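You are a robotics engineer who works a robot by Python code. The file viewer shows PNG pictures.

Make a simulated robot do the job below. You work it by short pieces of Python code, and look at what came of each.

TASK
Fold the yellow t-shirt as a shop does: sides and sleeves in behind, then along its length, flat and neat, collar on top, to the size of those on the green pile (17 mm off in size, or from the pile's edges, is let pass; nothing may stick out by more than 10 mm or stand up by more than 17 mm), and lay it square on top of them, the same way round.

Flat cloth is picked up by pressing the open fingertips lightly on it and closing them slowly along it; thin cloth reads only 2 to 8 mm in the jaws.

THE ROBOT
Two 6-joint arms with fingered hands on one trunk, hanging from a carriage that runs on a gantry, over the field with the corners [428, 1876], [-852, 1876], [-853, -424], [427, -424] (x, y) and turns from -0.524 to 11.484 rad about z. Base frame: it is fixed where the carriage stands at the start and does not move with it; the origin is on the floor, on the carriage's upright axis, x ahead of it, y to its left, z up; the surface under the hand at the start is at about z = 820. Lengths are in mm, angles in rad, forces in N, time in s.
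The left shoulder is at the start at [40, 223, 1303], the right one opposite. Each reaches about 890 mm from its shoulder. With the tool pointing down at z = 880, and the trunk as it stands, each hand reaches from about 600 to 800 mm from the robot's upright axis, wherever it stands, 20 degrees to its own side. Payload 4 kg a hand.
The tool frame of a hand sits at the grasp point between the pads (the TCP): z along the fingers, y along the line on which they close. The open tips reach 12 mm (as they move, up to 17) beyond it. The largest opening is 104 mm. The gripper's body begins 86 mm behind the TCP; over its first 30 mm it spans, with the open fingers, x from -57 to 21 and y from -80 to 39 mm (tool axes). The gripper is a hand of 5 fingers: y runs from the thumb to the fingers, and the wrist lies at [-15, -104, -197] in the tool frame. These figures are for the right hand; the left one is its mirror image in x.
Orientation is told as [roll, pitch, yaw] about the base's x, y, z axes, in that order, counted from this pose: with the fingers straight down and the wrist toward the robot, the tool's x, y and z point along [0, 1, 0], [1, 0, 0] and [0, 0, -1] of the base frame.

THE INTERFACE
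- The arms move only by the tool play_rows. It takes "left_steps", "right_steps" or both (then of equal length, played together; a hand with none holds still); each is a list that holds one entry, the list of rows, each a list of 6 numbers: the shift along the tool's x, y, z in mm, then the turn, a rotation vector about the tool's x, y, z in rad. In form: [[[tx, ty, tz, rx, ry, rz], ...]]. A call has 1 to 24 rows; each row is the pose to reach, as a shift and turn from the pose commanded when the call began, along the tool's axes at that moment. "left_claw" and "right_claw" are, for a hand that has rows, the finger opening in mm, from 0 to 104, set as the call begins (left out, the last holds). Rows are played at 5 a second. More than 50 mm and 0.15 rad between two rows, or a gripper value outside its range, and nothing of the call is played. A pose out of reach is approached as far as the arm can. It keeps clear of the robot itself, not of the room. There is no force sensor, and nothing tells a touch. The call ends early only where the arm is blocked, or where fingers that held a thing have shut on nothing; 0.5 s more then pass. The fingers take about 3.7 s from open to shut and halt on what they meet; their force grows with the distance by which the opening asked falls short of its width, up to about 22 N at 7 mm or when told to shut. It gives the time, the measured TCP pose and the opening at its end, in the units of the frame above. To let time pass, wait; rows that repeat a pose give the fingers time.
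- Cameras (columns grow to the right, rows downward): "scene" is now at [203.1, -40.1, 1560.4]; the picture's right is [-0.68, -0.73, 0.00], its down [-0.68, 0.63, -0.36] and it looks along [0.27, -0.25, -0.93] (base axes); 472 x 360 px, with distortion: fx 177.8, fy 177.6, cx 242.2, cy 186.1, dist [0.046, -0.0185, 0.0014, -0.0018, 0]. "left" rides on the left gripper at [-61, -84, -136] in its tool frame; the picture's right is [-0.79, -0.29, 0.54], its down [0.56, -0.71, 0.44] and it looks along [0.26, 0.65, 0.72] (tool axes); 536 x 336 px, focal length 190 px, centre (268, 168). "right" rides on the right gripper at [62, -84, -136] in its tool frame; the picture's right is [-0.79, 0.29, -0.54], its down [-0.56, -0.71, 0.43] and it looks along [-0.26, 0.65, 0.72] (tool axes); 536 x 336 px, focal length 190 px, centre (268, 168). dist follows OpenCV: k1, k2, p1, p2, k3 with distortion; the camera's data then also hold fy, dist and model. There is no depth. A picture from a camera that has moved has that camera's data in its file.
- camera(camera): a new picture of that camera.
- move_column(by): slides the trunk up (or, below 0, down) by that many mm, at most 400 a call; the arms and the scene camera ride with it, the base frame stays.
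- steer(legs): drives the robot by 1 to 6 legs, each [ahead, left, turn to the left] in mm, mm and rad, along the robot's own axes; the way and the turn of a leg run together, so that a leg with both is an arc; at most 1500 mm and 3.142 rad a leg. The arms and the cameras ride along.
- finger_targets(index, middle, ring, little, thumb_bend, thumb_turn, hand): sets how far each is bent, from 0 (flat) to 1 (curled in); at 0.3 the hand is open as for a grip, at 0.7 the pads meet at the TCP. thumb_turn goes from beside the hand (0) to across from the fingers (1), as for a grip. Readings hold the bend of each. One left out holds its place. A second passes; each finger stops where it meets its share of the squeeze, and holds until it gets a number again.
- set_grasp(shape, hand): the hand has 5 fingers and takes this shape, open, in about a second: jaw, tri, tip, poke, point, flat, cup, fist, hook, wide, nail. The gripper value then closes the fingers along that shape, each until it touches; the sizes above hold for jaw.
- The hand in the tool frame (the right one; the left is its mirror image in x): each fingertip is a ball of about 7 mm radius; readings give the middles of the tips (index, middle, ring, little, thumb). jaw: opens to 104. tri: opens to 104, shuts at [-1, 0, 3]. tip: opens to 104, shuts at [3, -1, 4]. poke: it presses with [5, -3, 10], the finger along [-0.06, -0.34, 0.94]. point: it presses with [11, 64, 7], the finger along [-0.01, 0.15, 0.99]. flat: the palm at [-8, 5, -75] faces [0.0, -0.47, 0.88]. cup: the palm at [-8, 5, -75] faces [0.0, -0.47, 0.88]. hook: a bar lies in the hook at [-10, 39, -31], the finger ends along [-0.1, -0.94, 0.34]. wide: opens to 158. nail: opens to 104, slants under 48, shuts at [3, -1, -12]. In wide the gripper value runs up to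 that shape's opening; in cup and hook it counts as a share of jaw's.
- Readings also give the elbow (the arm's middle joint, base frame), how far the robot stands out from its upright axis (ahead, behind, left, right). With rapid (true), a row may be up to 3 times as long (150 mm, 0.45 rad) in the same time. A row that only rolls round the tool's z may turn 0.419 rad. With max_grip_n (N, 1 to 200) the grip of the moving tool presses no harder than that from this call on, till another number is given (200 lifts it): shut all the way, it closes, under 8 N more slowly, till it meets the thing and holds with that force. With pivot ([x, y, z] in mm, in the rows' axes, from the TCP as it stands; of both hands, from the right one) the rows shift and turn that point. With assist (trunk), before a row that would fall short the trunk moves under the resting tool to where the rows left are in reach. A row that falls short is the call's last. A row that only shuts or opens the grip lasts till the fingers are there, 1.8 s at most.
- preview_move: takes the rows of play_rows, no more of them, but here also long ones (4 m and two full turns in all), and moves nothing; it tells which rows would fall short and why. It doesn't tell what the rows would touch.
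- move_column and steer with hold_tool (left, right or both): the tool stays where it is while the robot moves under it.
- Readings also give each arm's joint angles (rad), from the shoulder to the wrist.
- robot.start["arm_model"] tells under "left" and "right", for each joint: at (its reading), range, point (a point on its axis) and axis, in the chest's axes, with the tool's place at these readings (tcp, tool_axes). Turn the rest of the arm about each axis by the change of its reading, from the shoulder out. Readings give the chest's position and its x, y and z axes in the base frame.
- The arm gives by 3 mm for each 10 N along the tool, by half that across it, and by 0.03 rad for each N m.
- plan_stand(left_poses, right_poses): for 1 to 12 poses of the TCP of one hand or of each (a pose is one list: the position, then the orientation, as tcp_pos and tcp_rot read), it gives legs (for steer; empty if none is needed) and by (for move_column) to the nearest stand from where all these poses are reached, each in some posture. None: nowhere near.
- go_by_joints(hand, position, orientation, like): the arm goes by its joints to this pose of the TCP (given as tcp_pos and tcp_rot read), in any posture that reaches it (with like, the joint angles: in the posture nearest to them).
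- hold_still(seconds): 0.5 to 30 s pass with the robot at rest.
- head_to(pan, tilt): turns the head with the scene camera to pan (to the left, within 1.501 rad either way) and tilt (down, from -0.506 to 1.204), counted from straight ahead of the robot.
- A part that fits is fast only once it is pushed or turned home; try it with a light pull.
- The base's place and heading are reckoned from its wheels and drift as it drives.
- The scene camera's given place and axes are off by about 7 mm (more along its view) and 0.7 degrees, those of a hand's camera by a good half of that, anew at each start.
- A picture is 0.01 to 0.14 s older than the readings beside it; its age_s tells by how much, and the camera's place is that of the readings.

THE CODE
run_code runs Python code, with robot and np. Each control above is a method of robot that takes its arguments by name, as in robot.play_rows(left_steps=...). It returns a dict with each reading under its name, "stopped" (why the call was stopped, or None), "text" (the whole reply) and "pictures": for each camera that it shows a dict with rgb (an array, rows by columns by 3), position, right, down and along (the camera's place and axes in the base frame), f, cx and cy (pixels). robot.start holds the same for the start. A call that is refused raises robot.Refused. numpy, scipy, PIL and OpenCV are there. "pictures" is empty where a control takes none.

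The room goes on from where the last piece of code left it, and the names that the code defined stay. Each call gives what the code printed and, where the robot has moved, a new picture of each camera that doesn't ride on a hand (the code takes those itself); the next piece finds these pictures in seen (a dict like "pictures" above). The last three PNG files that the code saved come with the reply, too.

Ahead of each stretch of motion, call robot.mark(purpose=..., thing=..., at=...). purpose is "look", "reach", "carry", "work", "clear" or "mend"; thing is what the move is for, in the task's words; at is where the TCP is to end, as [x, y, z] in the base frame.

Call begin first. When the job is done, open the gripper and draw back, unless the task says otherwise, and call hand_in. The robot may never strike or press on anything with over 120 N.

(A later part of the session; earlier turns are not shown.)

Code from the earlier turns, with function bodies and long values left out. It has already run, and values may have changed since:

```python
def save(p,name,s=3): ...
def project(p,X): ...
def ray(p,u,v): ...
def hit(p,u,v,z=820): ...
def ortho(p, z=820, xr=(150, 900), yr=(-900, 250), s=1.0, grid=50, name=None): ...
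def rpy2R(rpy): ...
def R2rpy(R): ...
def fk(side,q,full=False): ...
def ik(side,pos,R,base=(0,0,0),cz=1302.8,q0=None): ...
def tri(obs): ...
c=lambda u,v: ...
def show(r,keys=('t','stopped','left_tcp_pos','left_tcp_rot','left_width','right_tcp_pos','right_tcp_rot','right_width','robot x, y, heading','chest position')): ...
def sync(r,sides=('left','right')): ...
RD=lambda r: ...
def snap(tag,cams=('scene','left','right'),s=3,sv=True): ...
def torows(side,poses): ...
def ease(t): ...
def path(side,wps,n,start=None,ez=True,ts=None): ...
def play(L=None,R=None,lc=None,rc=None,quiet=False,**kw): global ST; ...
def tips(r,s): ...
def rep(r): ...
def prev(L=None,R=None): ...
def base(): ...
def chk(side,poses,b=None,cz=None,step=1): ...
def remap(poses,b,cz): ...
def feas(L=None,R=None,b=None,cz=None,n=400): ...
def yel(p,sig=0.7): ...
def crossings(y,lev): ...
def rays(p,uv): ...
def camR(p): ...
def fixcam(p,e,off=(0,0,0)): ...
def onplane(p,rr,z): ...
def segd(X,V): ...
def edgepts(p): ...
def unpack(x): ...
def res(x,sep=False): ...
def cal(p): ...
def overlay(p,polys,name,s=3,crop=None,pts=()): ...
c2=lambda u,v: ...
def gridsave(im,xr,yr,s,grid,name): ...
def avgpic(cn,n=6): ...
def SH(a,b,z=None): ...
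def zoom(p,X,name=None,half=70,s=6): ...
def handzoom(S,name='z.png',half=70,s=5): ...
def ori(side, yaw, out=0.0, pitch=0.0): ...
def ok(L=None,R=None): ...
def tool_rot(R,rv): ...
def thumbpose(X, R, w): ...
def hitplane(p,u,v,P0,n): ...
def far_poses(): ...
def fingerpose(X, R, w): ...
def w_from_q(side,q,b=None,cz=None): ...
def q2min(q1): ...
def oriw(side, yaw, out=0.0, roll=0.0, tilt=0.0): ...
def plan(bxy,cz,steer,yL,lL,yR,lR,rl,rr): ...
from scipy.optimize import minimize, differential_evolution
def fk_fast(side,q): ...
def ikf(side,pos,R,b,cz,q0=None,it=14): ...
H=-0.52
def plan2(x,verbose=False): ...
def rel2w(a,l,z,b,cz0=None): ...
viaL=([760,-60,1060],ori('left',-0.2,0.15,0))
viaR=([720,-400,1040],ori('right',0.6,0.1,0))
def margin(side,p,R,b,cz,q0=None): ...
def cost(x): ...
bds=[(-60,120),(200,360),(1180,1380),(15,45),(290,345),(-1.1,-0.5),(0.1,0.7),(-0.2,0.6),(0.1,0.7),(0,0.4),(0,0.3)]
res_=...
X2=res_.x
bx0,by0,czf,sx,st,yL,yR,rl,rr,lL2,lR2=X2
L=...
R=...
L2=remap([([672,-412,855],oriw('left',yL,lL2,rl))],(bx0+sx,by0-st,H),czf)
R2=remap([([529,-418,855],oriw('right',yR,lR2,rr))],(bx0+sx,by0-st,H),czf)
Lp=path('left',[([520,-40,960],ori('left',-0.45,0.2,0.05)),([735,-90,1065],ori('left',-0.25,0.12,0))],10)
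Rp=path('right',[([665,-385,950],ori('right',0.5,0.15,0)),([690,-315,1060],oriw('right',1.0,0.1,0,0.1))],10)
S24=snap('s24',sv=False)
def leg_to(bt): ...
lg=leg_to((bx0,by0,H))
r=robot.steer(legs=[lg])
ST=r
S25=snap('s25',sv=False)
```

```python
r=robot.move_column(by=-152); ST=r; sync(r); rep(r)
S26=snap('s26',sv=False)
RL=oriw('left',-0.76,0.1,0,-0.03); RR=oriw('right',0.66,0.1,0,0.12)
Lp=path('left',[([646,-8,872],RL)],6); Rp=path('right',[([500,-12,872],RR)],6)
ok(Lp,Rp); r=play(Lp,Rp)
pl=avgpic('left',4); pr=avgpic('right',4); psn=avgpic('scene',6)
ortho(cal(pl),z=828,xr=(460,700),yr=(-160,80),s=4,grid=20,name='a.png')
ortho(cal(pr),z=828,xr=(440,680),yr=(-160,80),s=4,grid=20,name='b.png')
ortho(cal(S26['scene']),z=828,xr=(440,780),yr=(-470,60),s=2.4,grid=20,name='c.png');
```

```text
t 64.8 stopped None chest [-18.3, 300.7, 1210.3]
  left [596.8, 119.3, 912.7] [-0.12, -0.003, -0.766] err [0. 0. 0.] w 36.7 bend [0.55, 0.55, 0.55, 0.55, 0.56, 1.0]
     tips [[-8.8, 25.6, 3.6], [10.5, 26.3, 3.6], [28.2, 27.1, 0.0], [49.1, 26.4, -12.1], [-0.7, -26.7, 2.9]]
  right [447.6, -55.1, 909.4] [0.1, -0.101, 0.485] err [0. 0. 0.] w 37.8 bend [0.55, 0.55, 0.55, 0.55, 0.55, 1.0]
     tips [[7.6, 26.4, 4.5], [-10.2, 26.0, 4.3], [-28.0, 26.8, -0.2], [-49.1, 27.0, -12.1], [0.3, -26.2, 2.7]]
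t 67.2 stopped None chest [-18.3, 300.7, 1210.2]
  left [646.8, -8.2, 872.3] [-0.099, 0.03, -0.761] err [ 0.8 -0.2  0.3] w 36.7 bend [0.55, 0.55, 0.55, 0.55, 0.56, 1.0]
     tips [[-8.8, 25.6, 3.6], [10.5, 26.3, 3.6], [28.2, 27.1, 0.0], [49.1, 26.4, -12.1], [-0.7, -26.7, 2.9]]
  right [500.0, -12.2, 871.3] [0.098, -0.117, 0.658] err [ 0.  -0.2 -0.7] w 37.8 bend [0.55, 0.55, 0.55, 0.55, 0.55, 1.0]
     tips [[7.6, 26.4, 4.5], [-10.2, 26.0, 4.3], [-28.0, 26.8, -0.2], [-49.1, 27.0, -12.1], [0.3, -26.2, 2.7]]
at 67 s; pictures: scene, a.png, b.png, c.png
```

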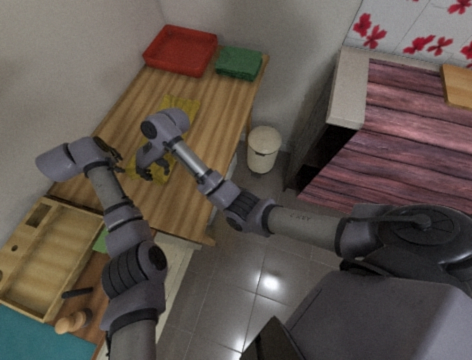

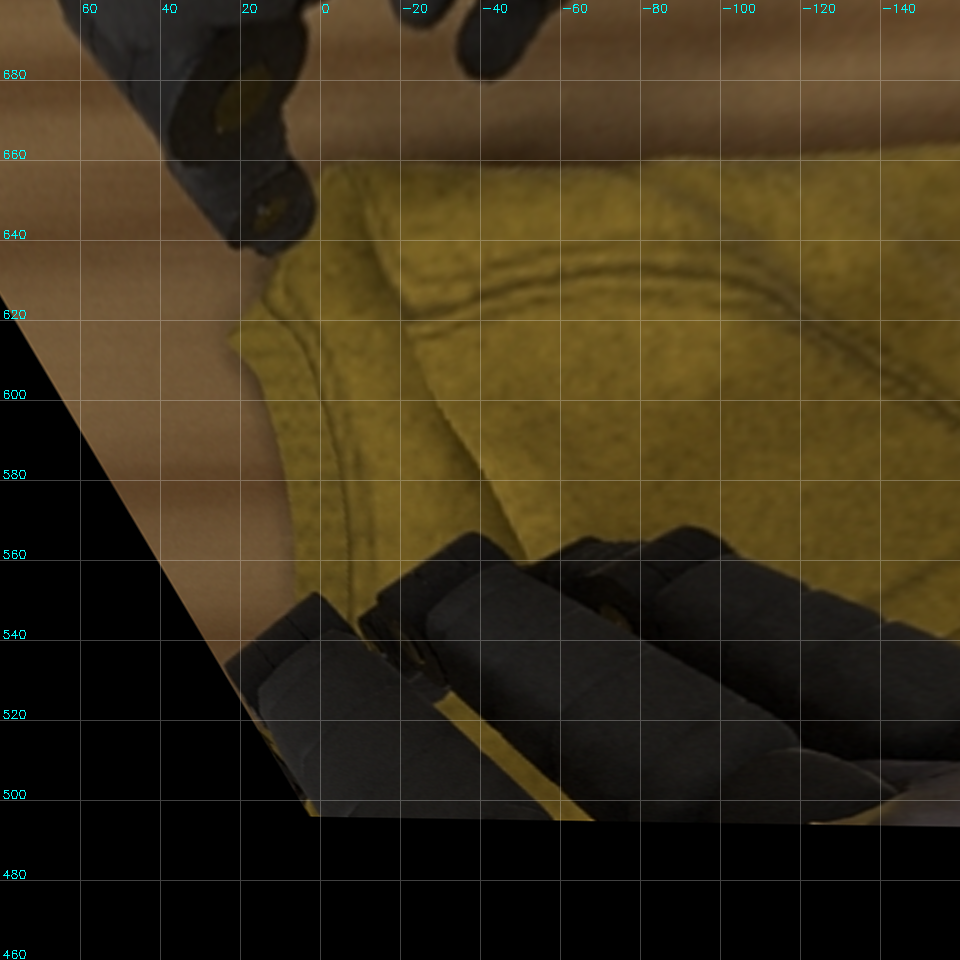

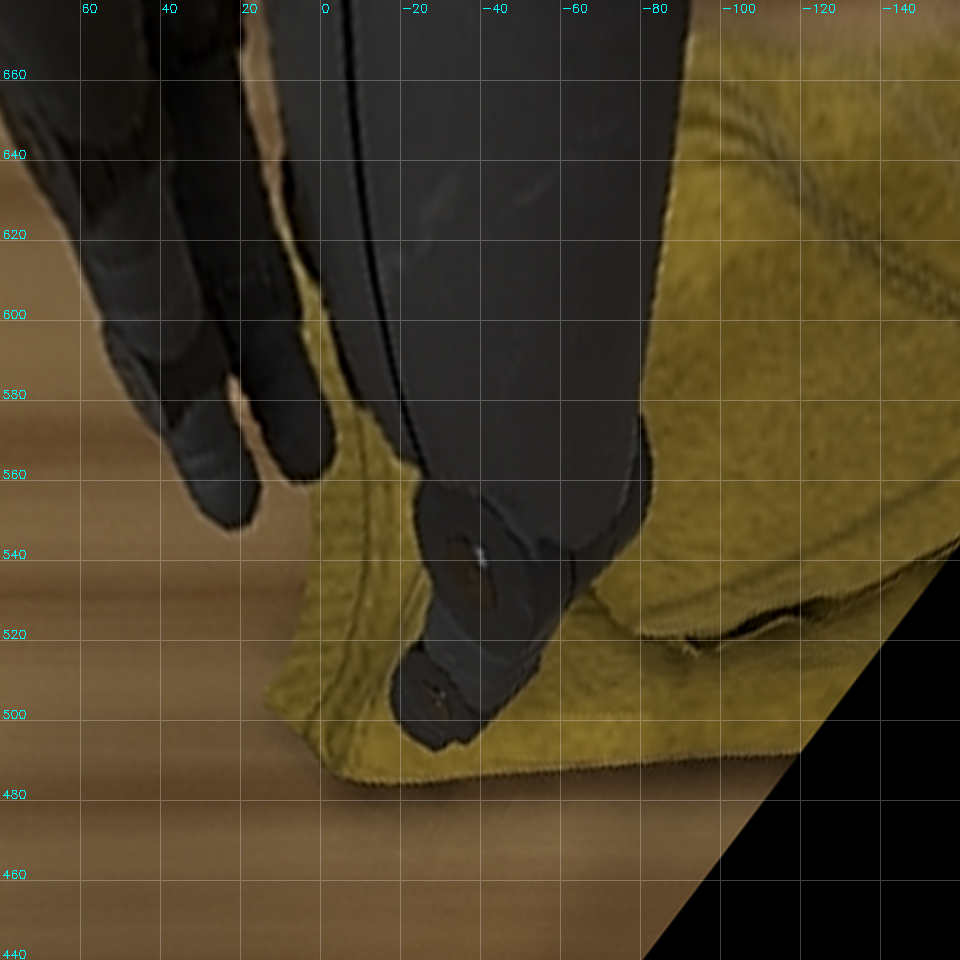

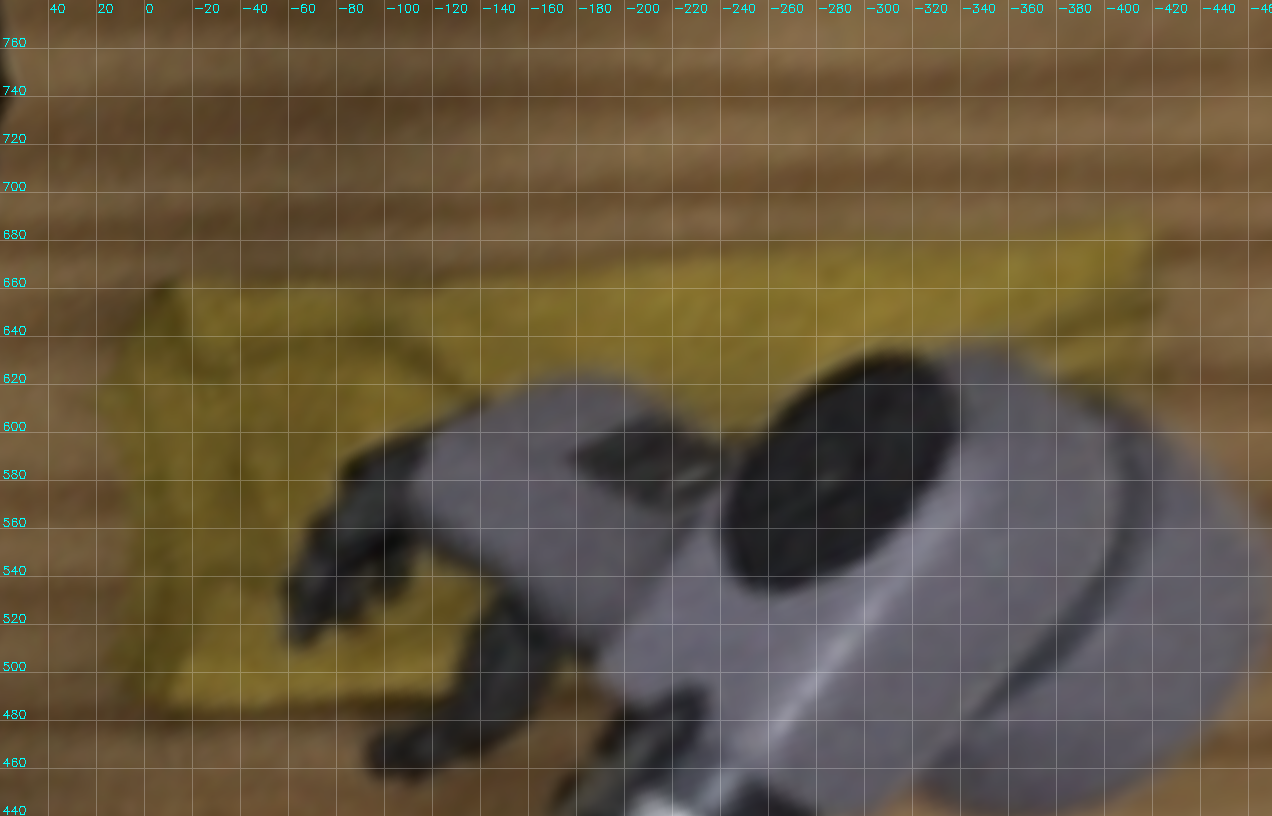

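```python
RL=oriw('left',-0.76,0.1,0,-0.02); RR=oriw('right',0.66,0.1,0,0.06)
gl=np.array([648,-17.]); gr=np.array([504,-18.])
robot.mark(purpose='reach',thing='yellow t-shirt (both shoulder corners)',at=[*gl,829.5])
Lp=path('left',[([*gl,845],RL),([*gl,829.5],RL)],6,ts=[0,0.5,1]); Rp=path('right',[([*gr,845],RR),([*gr,829.5],RR)],6,ts=[0,0.5,1])
ok(Lp,Rp); r=play(Lp,Rp)
print(np.round(tips(ST,'left'),1),np.round(tips(ST,'right'),1))
S27=snap('s27',cams=('left','right'),sv=False); handzoom(S27,half=70,s=5)
```

```text
t 68.8 stopped None chest [-18.0, 300.4, 1210.4]
  left [649.9, -19.1, 832.4] [-0.103, 0.017, -0.763] err [ 1.9 -2.1  2.9] w 37.1 bend [0.55, 0.57, 0.55, 0.55, 0.56, 1.0]
     tips [[-8.8, 25.6, 3.6], [8.9, 24.8, 3.1], [28.2, 27.1, 0.0], [49.1, 26.4, -12.1], [-0.7, -26.7, 2.9]]
  right [505.0, -18.9, 832.8] [0.099, -0.058, 0.656] err [ 1.  -0.9  3.3] w 39.0 bend [0.55, 0.55, 0.55, 0.55, 0.55, 1.0]
     tips [[7.6, 26.4, 4.5], [-10.2, 26.0, 4.3], [-28.0, 26.8, -0.2], [-49.1, 27.0, -12.1], [1.1, -26.8, 3.0]]
[[662.1 -43.4 829.3]
 [673.7 -30.  828. ]
 [688.8 -17.5 829. ]
 [703.7  -1.2 838.9]
 [629.9  -1.3 830. ]] [[521.2   3.7 830.6]
 [531.7 -10.6 829. ]
 [543.3 -24.6 831.8]
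 [556.6 -42.4 841.5]
 [483.1 -34.  828.4]]
at 69 s; pictures: scene, z.png
```

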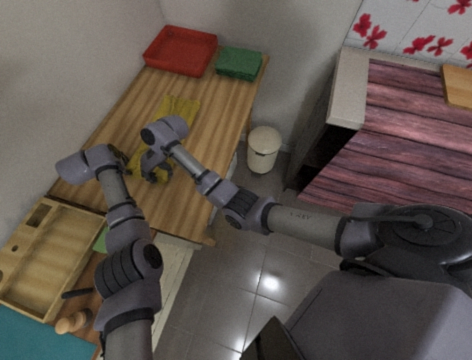

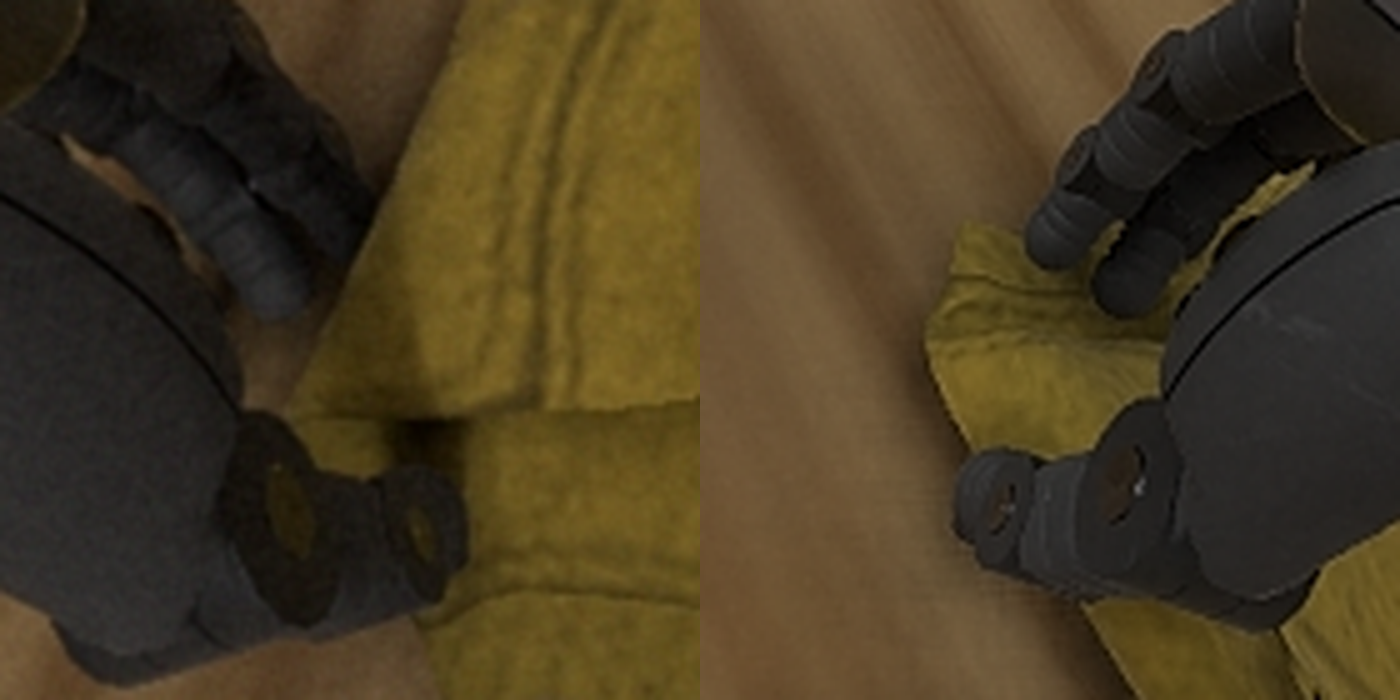

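```python
robot.mark(purpose='work',thing='yellow t-shirt (pinch both shoulder corners)',at=[*gl,829.5])
ul=np.array([np.cos(-0.76),np.sin(-0.76)]); ur=np.array([np.cos(0.66),np.sin(0.66)])
Lp=path('left',[([*(gl-4*ul),829.5],RL)],7,ez=False); Rp=path('right',[([*(gr+2*ur),829.5],RR)],7,ez=False)
ok(Lp,Rp); r=play(Lp,Rp,lc=0,rc=0)
S28=snap('s28',cams=('left','right'),sv=False); handzoom(S28,'a.png',half=70,s=5)
robot.mark(purpose='work',thing='yellow t-shirt (fold along its length)',at=[672,-412,855])
Lp=path('left',[([647,-18,866],oriw('left',-0.76,0.15))],4); Rp=path('right',[([503,-20,866],oriw('right',0.66,0.08,0.06,0.04))],4)
ok(Lp,Rp); r=play(Lp,Rp)
S29=snap('s29',sv=False); handzoom(S29,'b.png',half=100,s=3)
```

```text
t 72.2 stopped None chest [-17.7, 300.2, 1210.2]
  left [647.2, -16.6, 832.2] [-0.103, 0.019, -0.761] err [ 2.1 -2.4  2.7] w 0.0 bend [0.69, 0.71, 0.72, 0.72, 0.7, 1.0]
     tips [[-6.2, 3.5, 5.8], [10.0, 3.5, 3.0], [26.0, 0.2, 0.9], [43.3, 0.4, -12.7], [-0.1, -8.1, 3.7]]
  right [507.4, -17.7, 833.0] [0.093, -0.063, 0.661] err [ 1.8 -0.9  3.5] w 0.0 bend [0.7, 0.71, 0.72, 0.72, 0.68, 1.0]
     tips [[5.9, 2.1, 4.5], [-10.8, 3.1, 3.9], [-26.2, 1.1, -1.3], [-43.1, 0.4, -11.7], [0.1, -13.0, 4.4]]
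t 73.5 stopped None chest [-18.4, 300.8, 1210.2]
  left [647.3, -19.1, 865.8] [-0.149, -0.002, -0.759] err [ 0.3 -1.1 -0.2] w 0.0 bend [0.69, 0.71, 0.72, 0.72, 0.7, 1.0]
     tips [[-6.2, 3.5, 5.8], [10.0, 3.5, 3.0], [26.0, 0.2, 0.9], [43.3, 0.4, -12.7], [-0.1, -8.1, 3.7]]
  right [502.7, -19.7, 865.6] [0.124, -0.075, 0.661] err [-0.3  0.3 -0.4] w 0.0 bend [0.7, 0.71, 0.72, 0.72, 0.68, 1.0]
     tips [[5.9, 2.1, 4.5], [-9.6, 4.3, 4.0], [-26.0, 0.1, 0.2], [-43.1, 0.4, -11.7], [-1.1, -12.0, 4.3]]
at 74 s; pictures: scene, a.png, b.png
```

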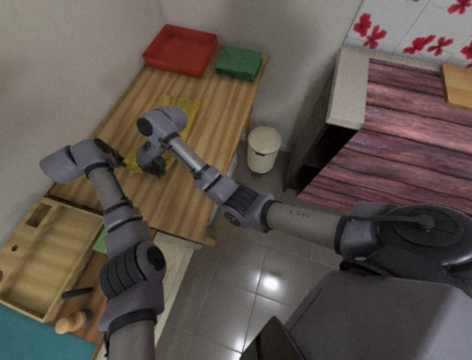

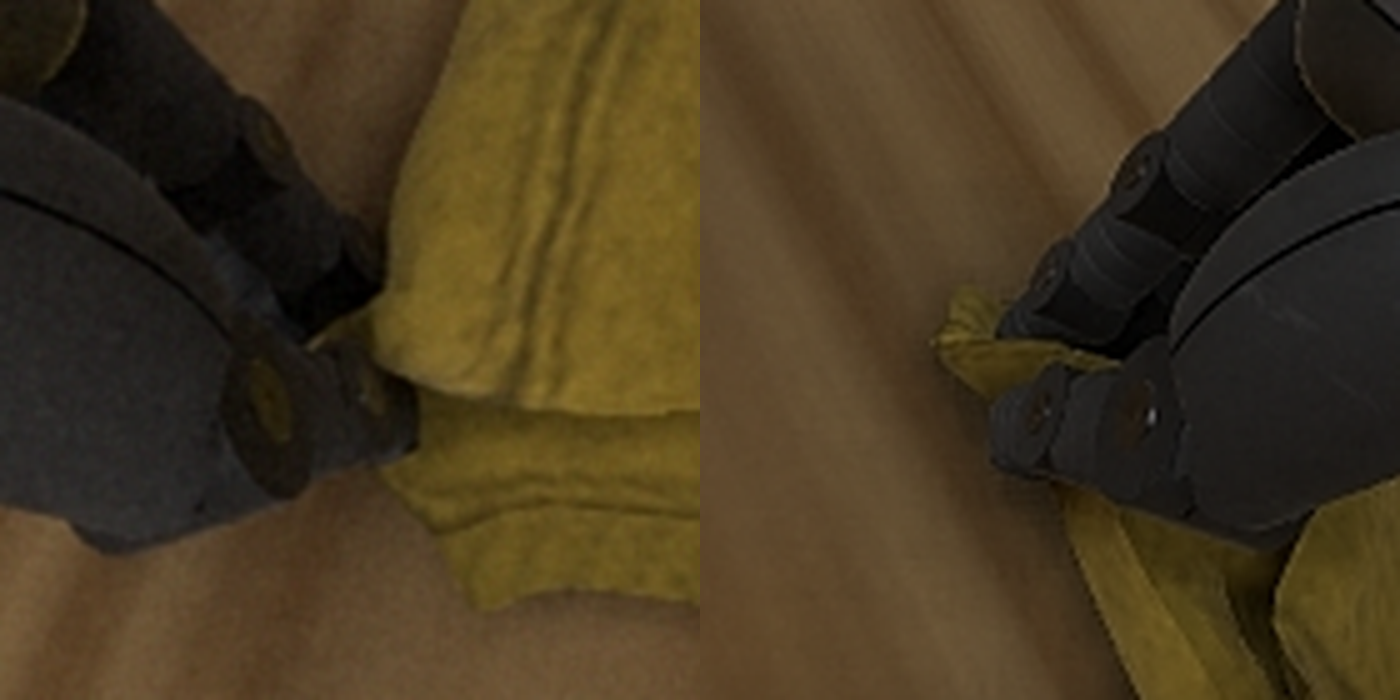

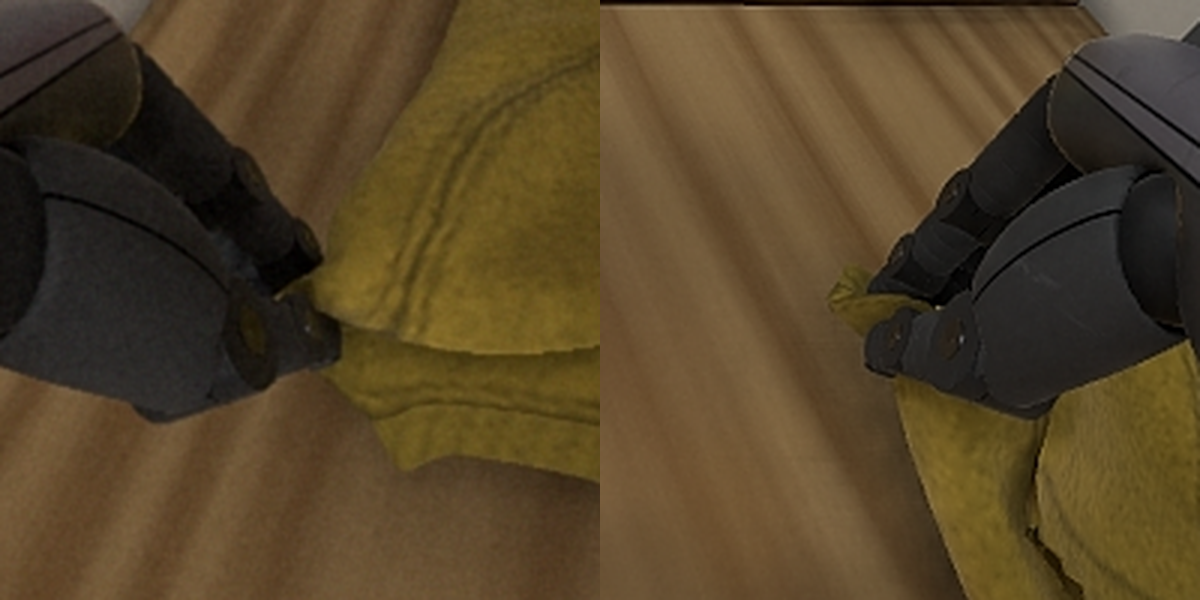

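```python
b0=(ST['chest position'][0],ST['chest position'][1],base()[2]); czf=ST['chest position'][2]; print(b0,base())
for st_,sx_ in((285,45),(285,60),(300,45),(300,60),(315,50)):
    b1=(b0[0]+sx_,b0[1]-st_,b0[2]); out=[]
    for lL in (0.34,0.5):
        out.append(round(margin('left',[677,-425,852],oriw('left',-0.76,lL,-0.1),b1,czf)[0],2))
    for rr_ in (0.3,0.45,0.6):
        out.append(round(margin('right',[523,-420,852],oriw('right',0.66,0.0,rr_),b1,czf)[0],2))
    print(st_,sx_,out)
for dx in (0,-10,-20):
    print(dx,margin('left',[652+dx,-58,962],oriw('left',-0.76,0.35,-0.03),b0,czf),margin('right',[498+dx,-64,962],oriw('right',0.66,0.02,0.22),b0,czf))
```

```text
(-18.4, 300.8, -0.516) (-21.0, 298.2, -0.516)
285 45 [np.float64(-1.31), np.float64(-1.4), np.float64(0.1), np.float64(0.04), np.float64(-3.04)]
285 60 [np.float64(-1.02), np.float64(-1.09), np.float64(0.12), np.float64(0.08), np.float64(-0.08)]
300 45 [np.float64(-0.97), np.float64(-1.07), np.float64(0.11), np.float64(0.07), np.float64(-0.17)]
300 60 [np.float64(-14.51), np.float64(-0.74), np.float64(0.13), np.float64(0.1), np.float64(0.05)]
315 50 [np.float64(-15.74), np.float64(-1.3), np.float64(0.13), np.float64(0.1), np.float64(0.05)]
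0 (np.float64(0.047700023969022204), array([ 1.17529252, -0.25130644,  0.        ,  0.64134983,  0.24884664, -1.15781186,  0.05665117])) (np.float64(0.061801837971441786), array([ 0.90982309, -0.13549707,  0.        ,  1.25836433,  0.70420078, -1.82541682, -0.70629893]))
-10 (np.float64(0.06758098990059525), array([ 1.12453632, -0.26717769,  0.        ,  0.73874673,  0.22250729, -1.20390387,  0.07298775])) (np.float64(0.0512080214792414), array([ 0.88107998, -0.12904606,  0.        ,  1.31709216,  0.71360772, -1.8519103 , -0.69017058]))
-20 (np.float64(0.0664630927008829), array([ 1.08190048, -0.28346874,  0.        ,  0.81922525,  0.19860638, -1.24176259,  0.08533728])) (np.float64(0.04127294456601684), array([ 0.85372856, -0.12194388,  0.        ,  1.37293343,  0.72435992, -1.87675424, -0.67429247]))
at 74 s; pictures: none, as the robot has not moved
```

```python
b1=(b0[0]+17,b0[1]-275,b0[2])
for hx,hy in((25,-70),(35,-65),(45,-60),(20,-85)):
    b2=(b1[0]+hx,b1[1]+hy,b0[2])
    print(hx,hy,[round(float(margin(s,p,R,b2,czf)[0]),2) for s,p,R in (('left',[669,-333,958],oriw('left',-0.76,0.3,-0.03)),('right',[515,-339,958],oriw('right',0.66,0.02,0.2)),('left',[677,-425,852],oriw('left',-0.76,0.3,0)),('left',[677,-425,852],oriw('left',-0.76,0.3,0.15)),('right',[523,-420,852],oriw('right',0.66,0.0,0.55)))])
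Lp=path('left',[([650,-30,912],oriw('left',-0.76,0.24,-0.02)),([652,-58,958],oriw('left',-0.76,0.3,-0.03))],6)
Rp=path('right',[([499,-35,912],oriw('right',0.66,0.05,0.13,0.02)),([498,-64,958],oriw('right',0.66,0.02,0.2))],6)
ok(Lp,Rp); r=play(Lp,Rp)
S30=snap('s30',sv=False); save(S30['left'],'a.png',2); save(S30['right'],'b.png',2); save(S30['scene'],'c.png',3)
```

```text
25 -70 [0.12, 0.02, -0.5, -1.74, 0.1]
35 -65 [0.09, 0.01, -13.44, -8.32, 0.11]
45 -60 [0.07, 0.0, -0.1, -8.26, 0.12]
20 -85 [0.14, -0.01, -1.01, -3.79, 0.11]
t 79.2 stopped None chest [-18.3, 300.9, 1210.2]
  left [651.5, -58.7, 958.2] [-0.321, -0.019, -0.759] err [-0.5 -0.7  0.2] w 0.0 bend [0.7, 0.71, 0.72, 0.72, 0.7, 1.0]
     tips [[-5.3, 4.6, 4.3], [10.0, 3.5, 3.0], [26.0, 0.2, 0.9], [43.3, 0.4, -12.7], [1.4, -8.1, 2.7]]
  right [498.5, -63.7, 957.9] [0.176, -0.126, 0.653] err [ 0.5  0.3 -0.1] w 0.0 bend [0.7, 0.71, 0.72, 0.72, 0.68, 1.0]
     tips [[5.9, 2.1, 4.5], [-10.4, 4.3, 5.3], [-26.0, 0.1, 0.2], [-43.1, 0.4, -11.7], [-1.1, -12.0, 4.3]]
at 79 s; pictures: scene, a.png, b.png, c.png
```

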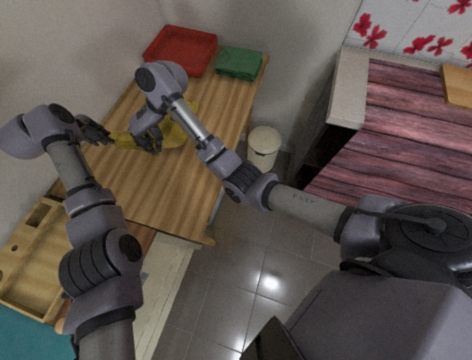

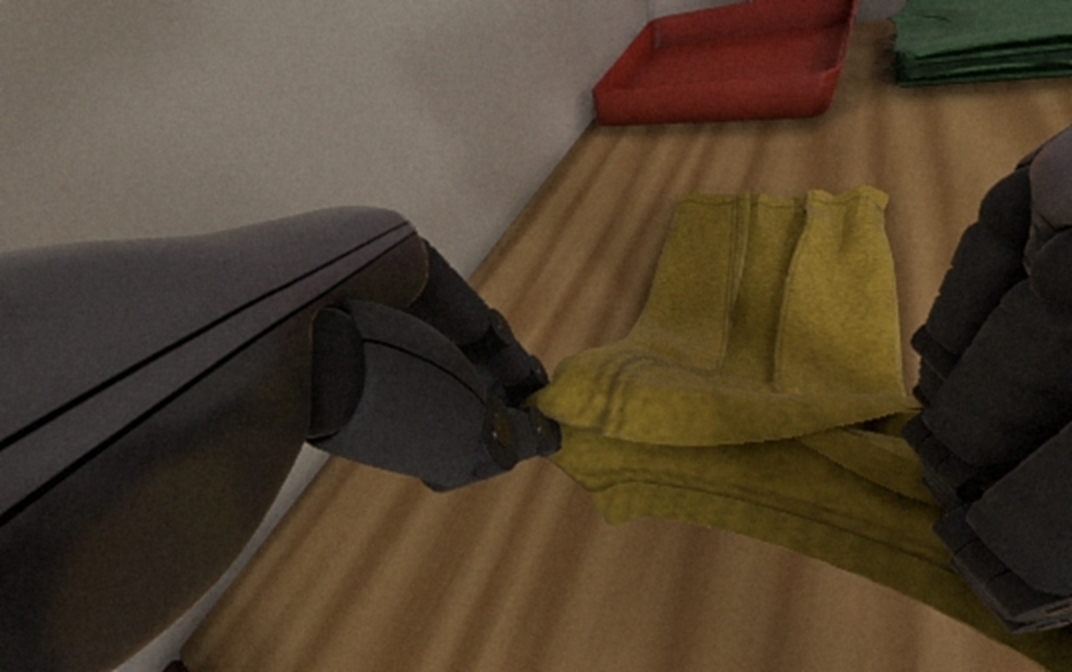

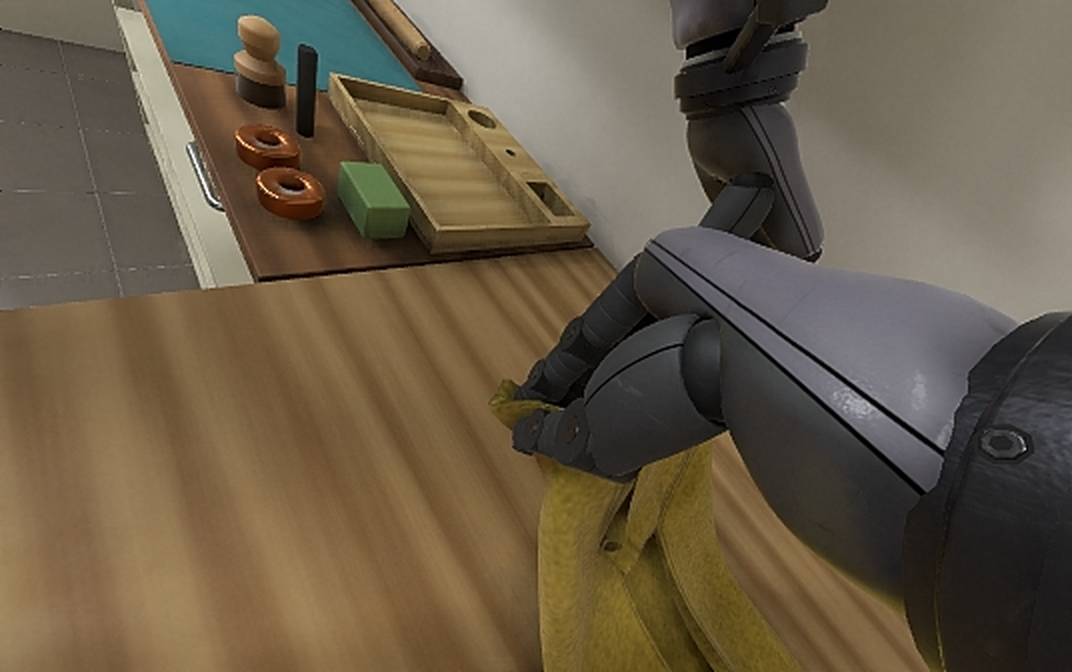

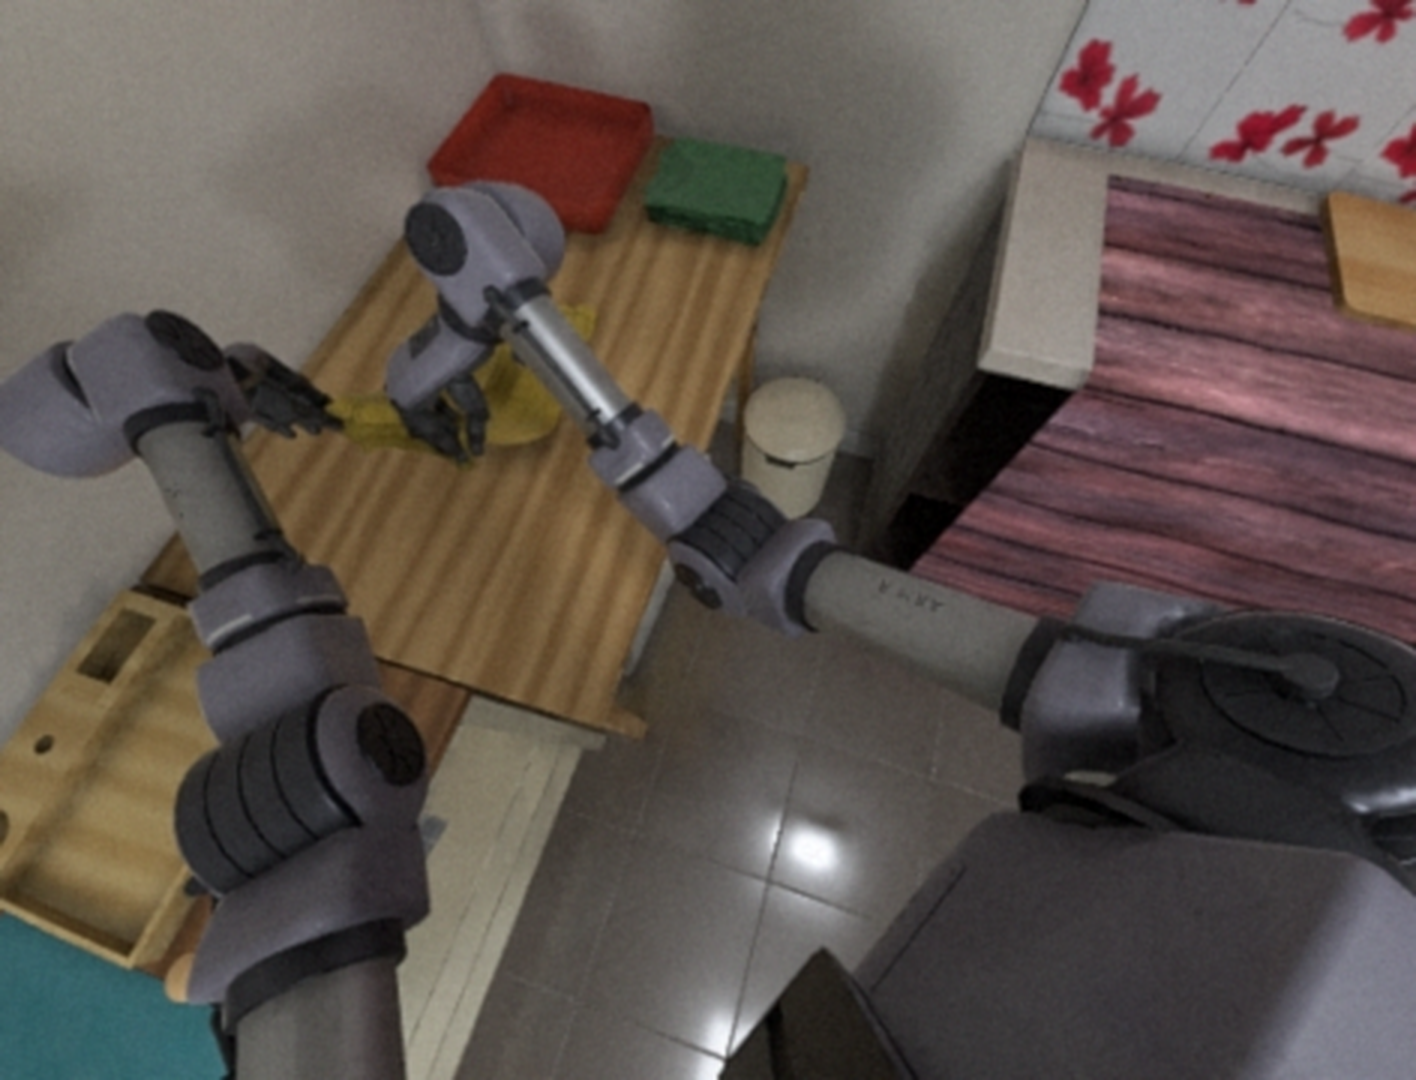

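```python
b=base(); lg=leg_to((b[0]+17,b[1]-270,b[2])); print(lg)
r=robot.steer(legs=[lg]); ST=r; sync(r); rep(r); print(base())
S31=snap('s31',sv=False); save(S31['left'],'a.png',2); save(S31['right'],'b.png',2)
ortho(cal(S31['scene']),z=828,xr=(440,780),yr=(-520,10),s=2.4,grid=20,name='c.png');
```

```text
[148.00591753394906, -226.45804992301305, 0.0]
t 85.3 stopped None chest [-2.2, 29.5, 1210.3]
  left [667.9, -330.2, 958.4] [-0.321, -0.019, -0.759] err [0. 0. 0.] w 0.0 bend [0.7, 0.71, 0.72, 0.72, 0.7, 1.0]
     tips [[-5.3, 4.6, 4.3], [10.0, 3.5, 3.0], [26.0, 0.2, 0.9], [43.3, 0.4, -12.7], [1.4, -8.1, 2.7]]
  right [514.6, -335.3, 958.1] [0.174, -0.124, 0.653] err [0. 0. 0.] w 0.0 bend [0.7, 0.71, 0.72, 0.72, 0.69, 1.0]
     tips [[5.9, 2.1, 4.5], [-10.4, 4.3, 5.3], [-26.0, 0.1, 0.2], [-43.1, 0.4, -11.7], [-1.1, -12.0, 4.3]]
(-1.5, 33.0, -0.515)
at 86 s; pictures: scene, a.png, b.png, c.png
```

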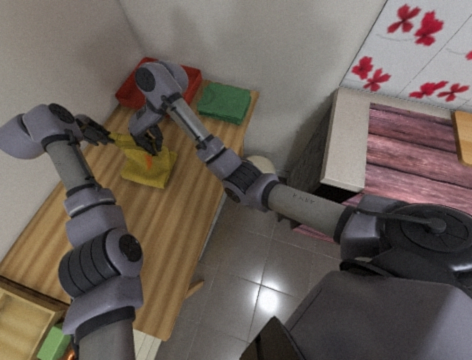

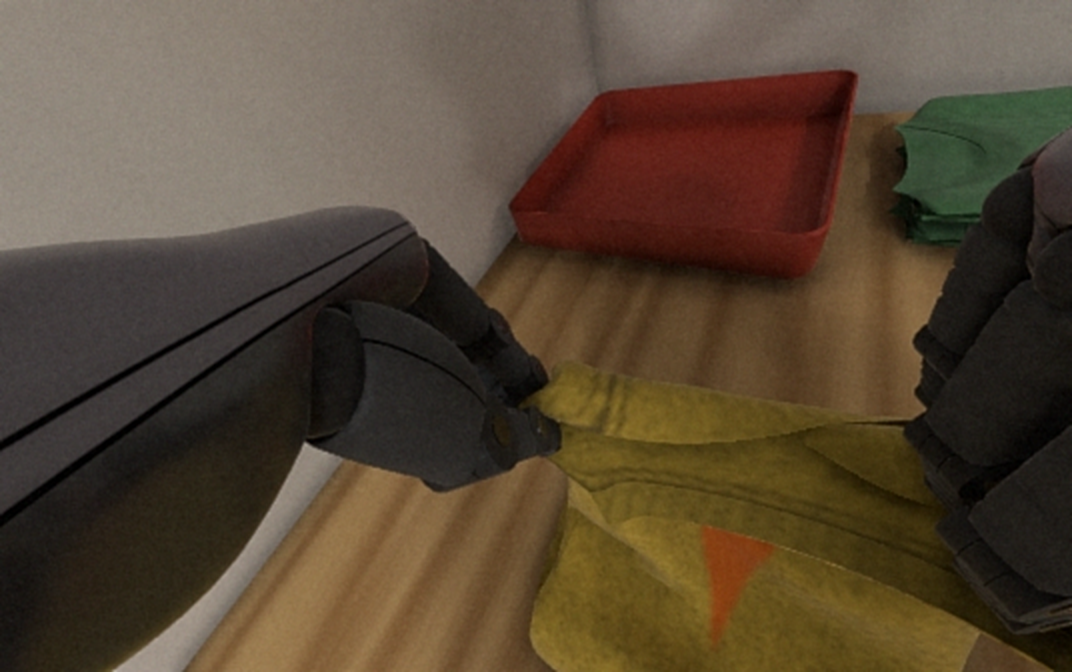

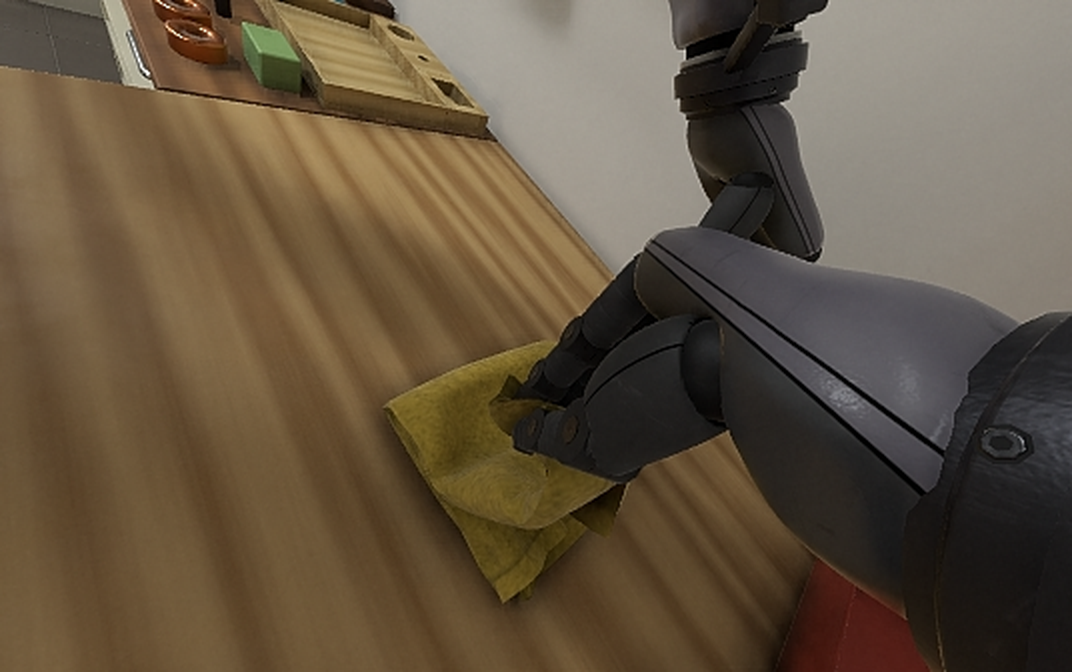

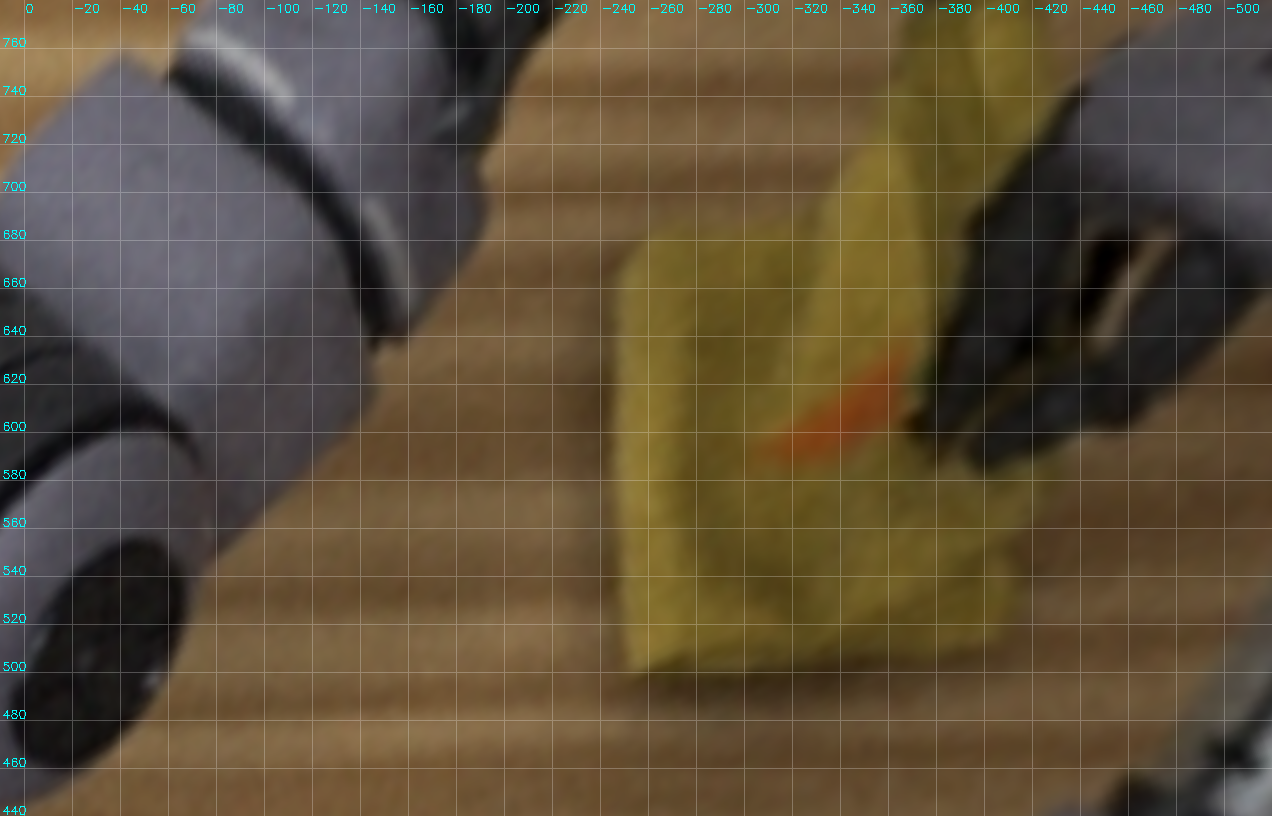

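```python
pr=avgpic('right',4); q=cal(pr)
for uv in [(503,603),(522,598),(386,408)]:
    print(uv,np.round(hit(q,*c2(*uv),822),1),np.round(hit(q,*c2(*uv),835),1))
robot.mark(purpose='mend',thing='yellow t-shirt (roll the cross fold back to mid length)',at=[662,-235,958])
b=base(); lg=leg_to((b[0]-6,b[1]+95,b[2]))
r=robot.steer(legs=[lg]); ST=r; sync(r); rep(r); print(base())
S32=snap('s32',sv=False); save(S32['left'],'a.png',2); save(S32['right'],'b.png',2)
ortho(cal(S32['scene']),z=828,xr=(440,780),yr=(-520,10),s=2.4,grid=20,name='c.png');
```

```text
(503, 603) [ 514.6 -405.3  822. ] [ 509.4 -403.6  835. ]
(522, 598) [ 527.  -410.6  822. ] [ 521.2 -408.6  835. ]
(386, 408) [ 503.9 -253.   822. ] [ 499.2 -258.6  835. ]
t 91.1 stopped None chest [-7.5, 125.2, 1210.2]
  left [661.5, -235.6, 958.2] [-0.321, -0.019, -0.761] err [0. 0. 0.] w 0.0 bend [0.7, 0.71, 0.72, 0.72, 0.7, 1.0]
     tips [[-5.3, 4.6, 4.3], [10.0, 3.5, 3.0], [26.0, 0.2, 0.9], [43.3, 0.4, -12.7], [1.4, -8.1, 2.7]]
  right [509.0, -239.9, 958.5] [0.176, -0.124, 0.651] err [0. 0. 0.] w 0.0 bend [0.7, 0.71, 0.72, 0.72, 0.69, 1.0]
     tips [[5.9, 2.1, 4.5], [-10.4, 4.3, 5.3], [-26.0, 0.1, 0.2], [-43.1, 0.4, -11.7], [-1.1, -12.0, 4.3]]
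(-8.7, 123.1, -0.515)
at 91 s; pictures: scene, a.png, b.png, c.png
```

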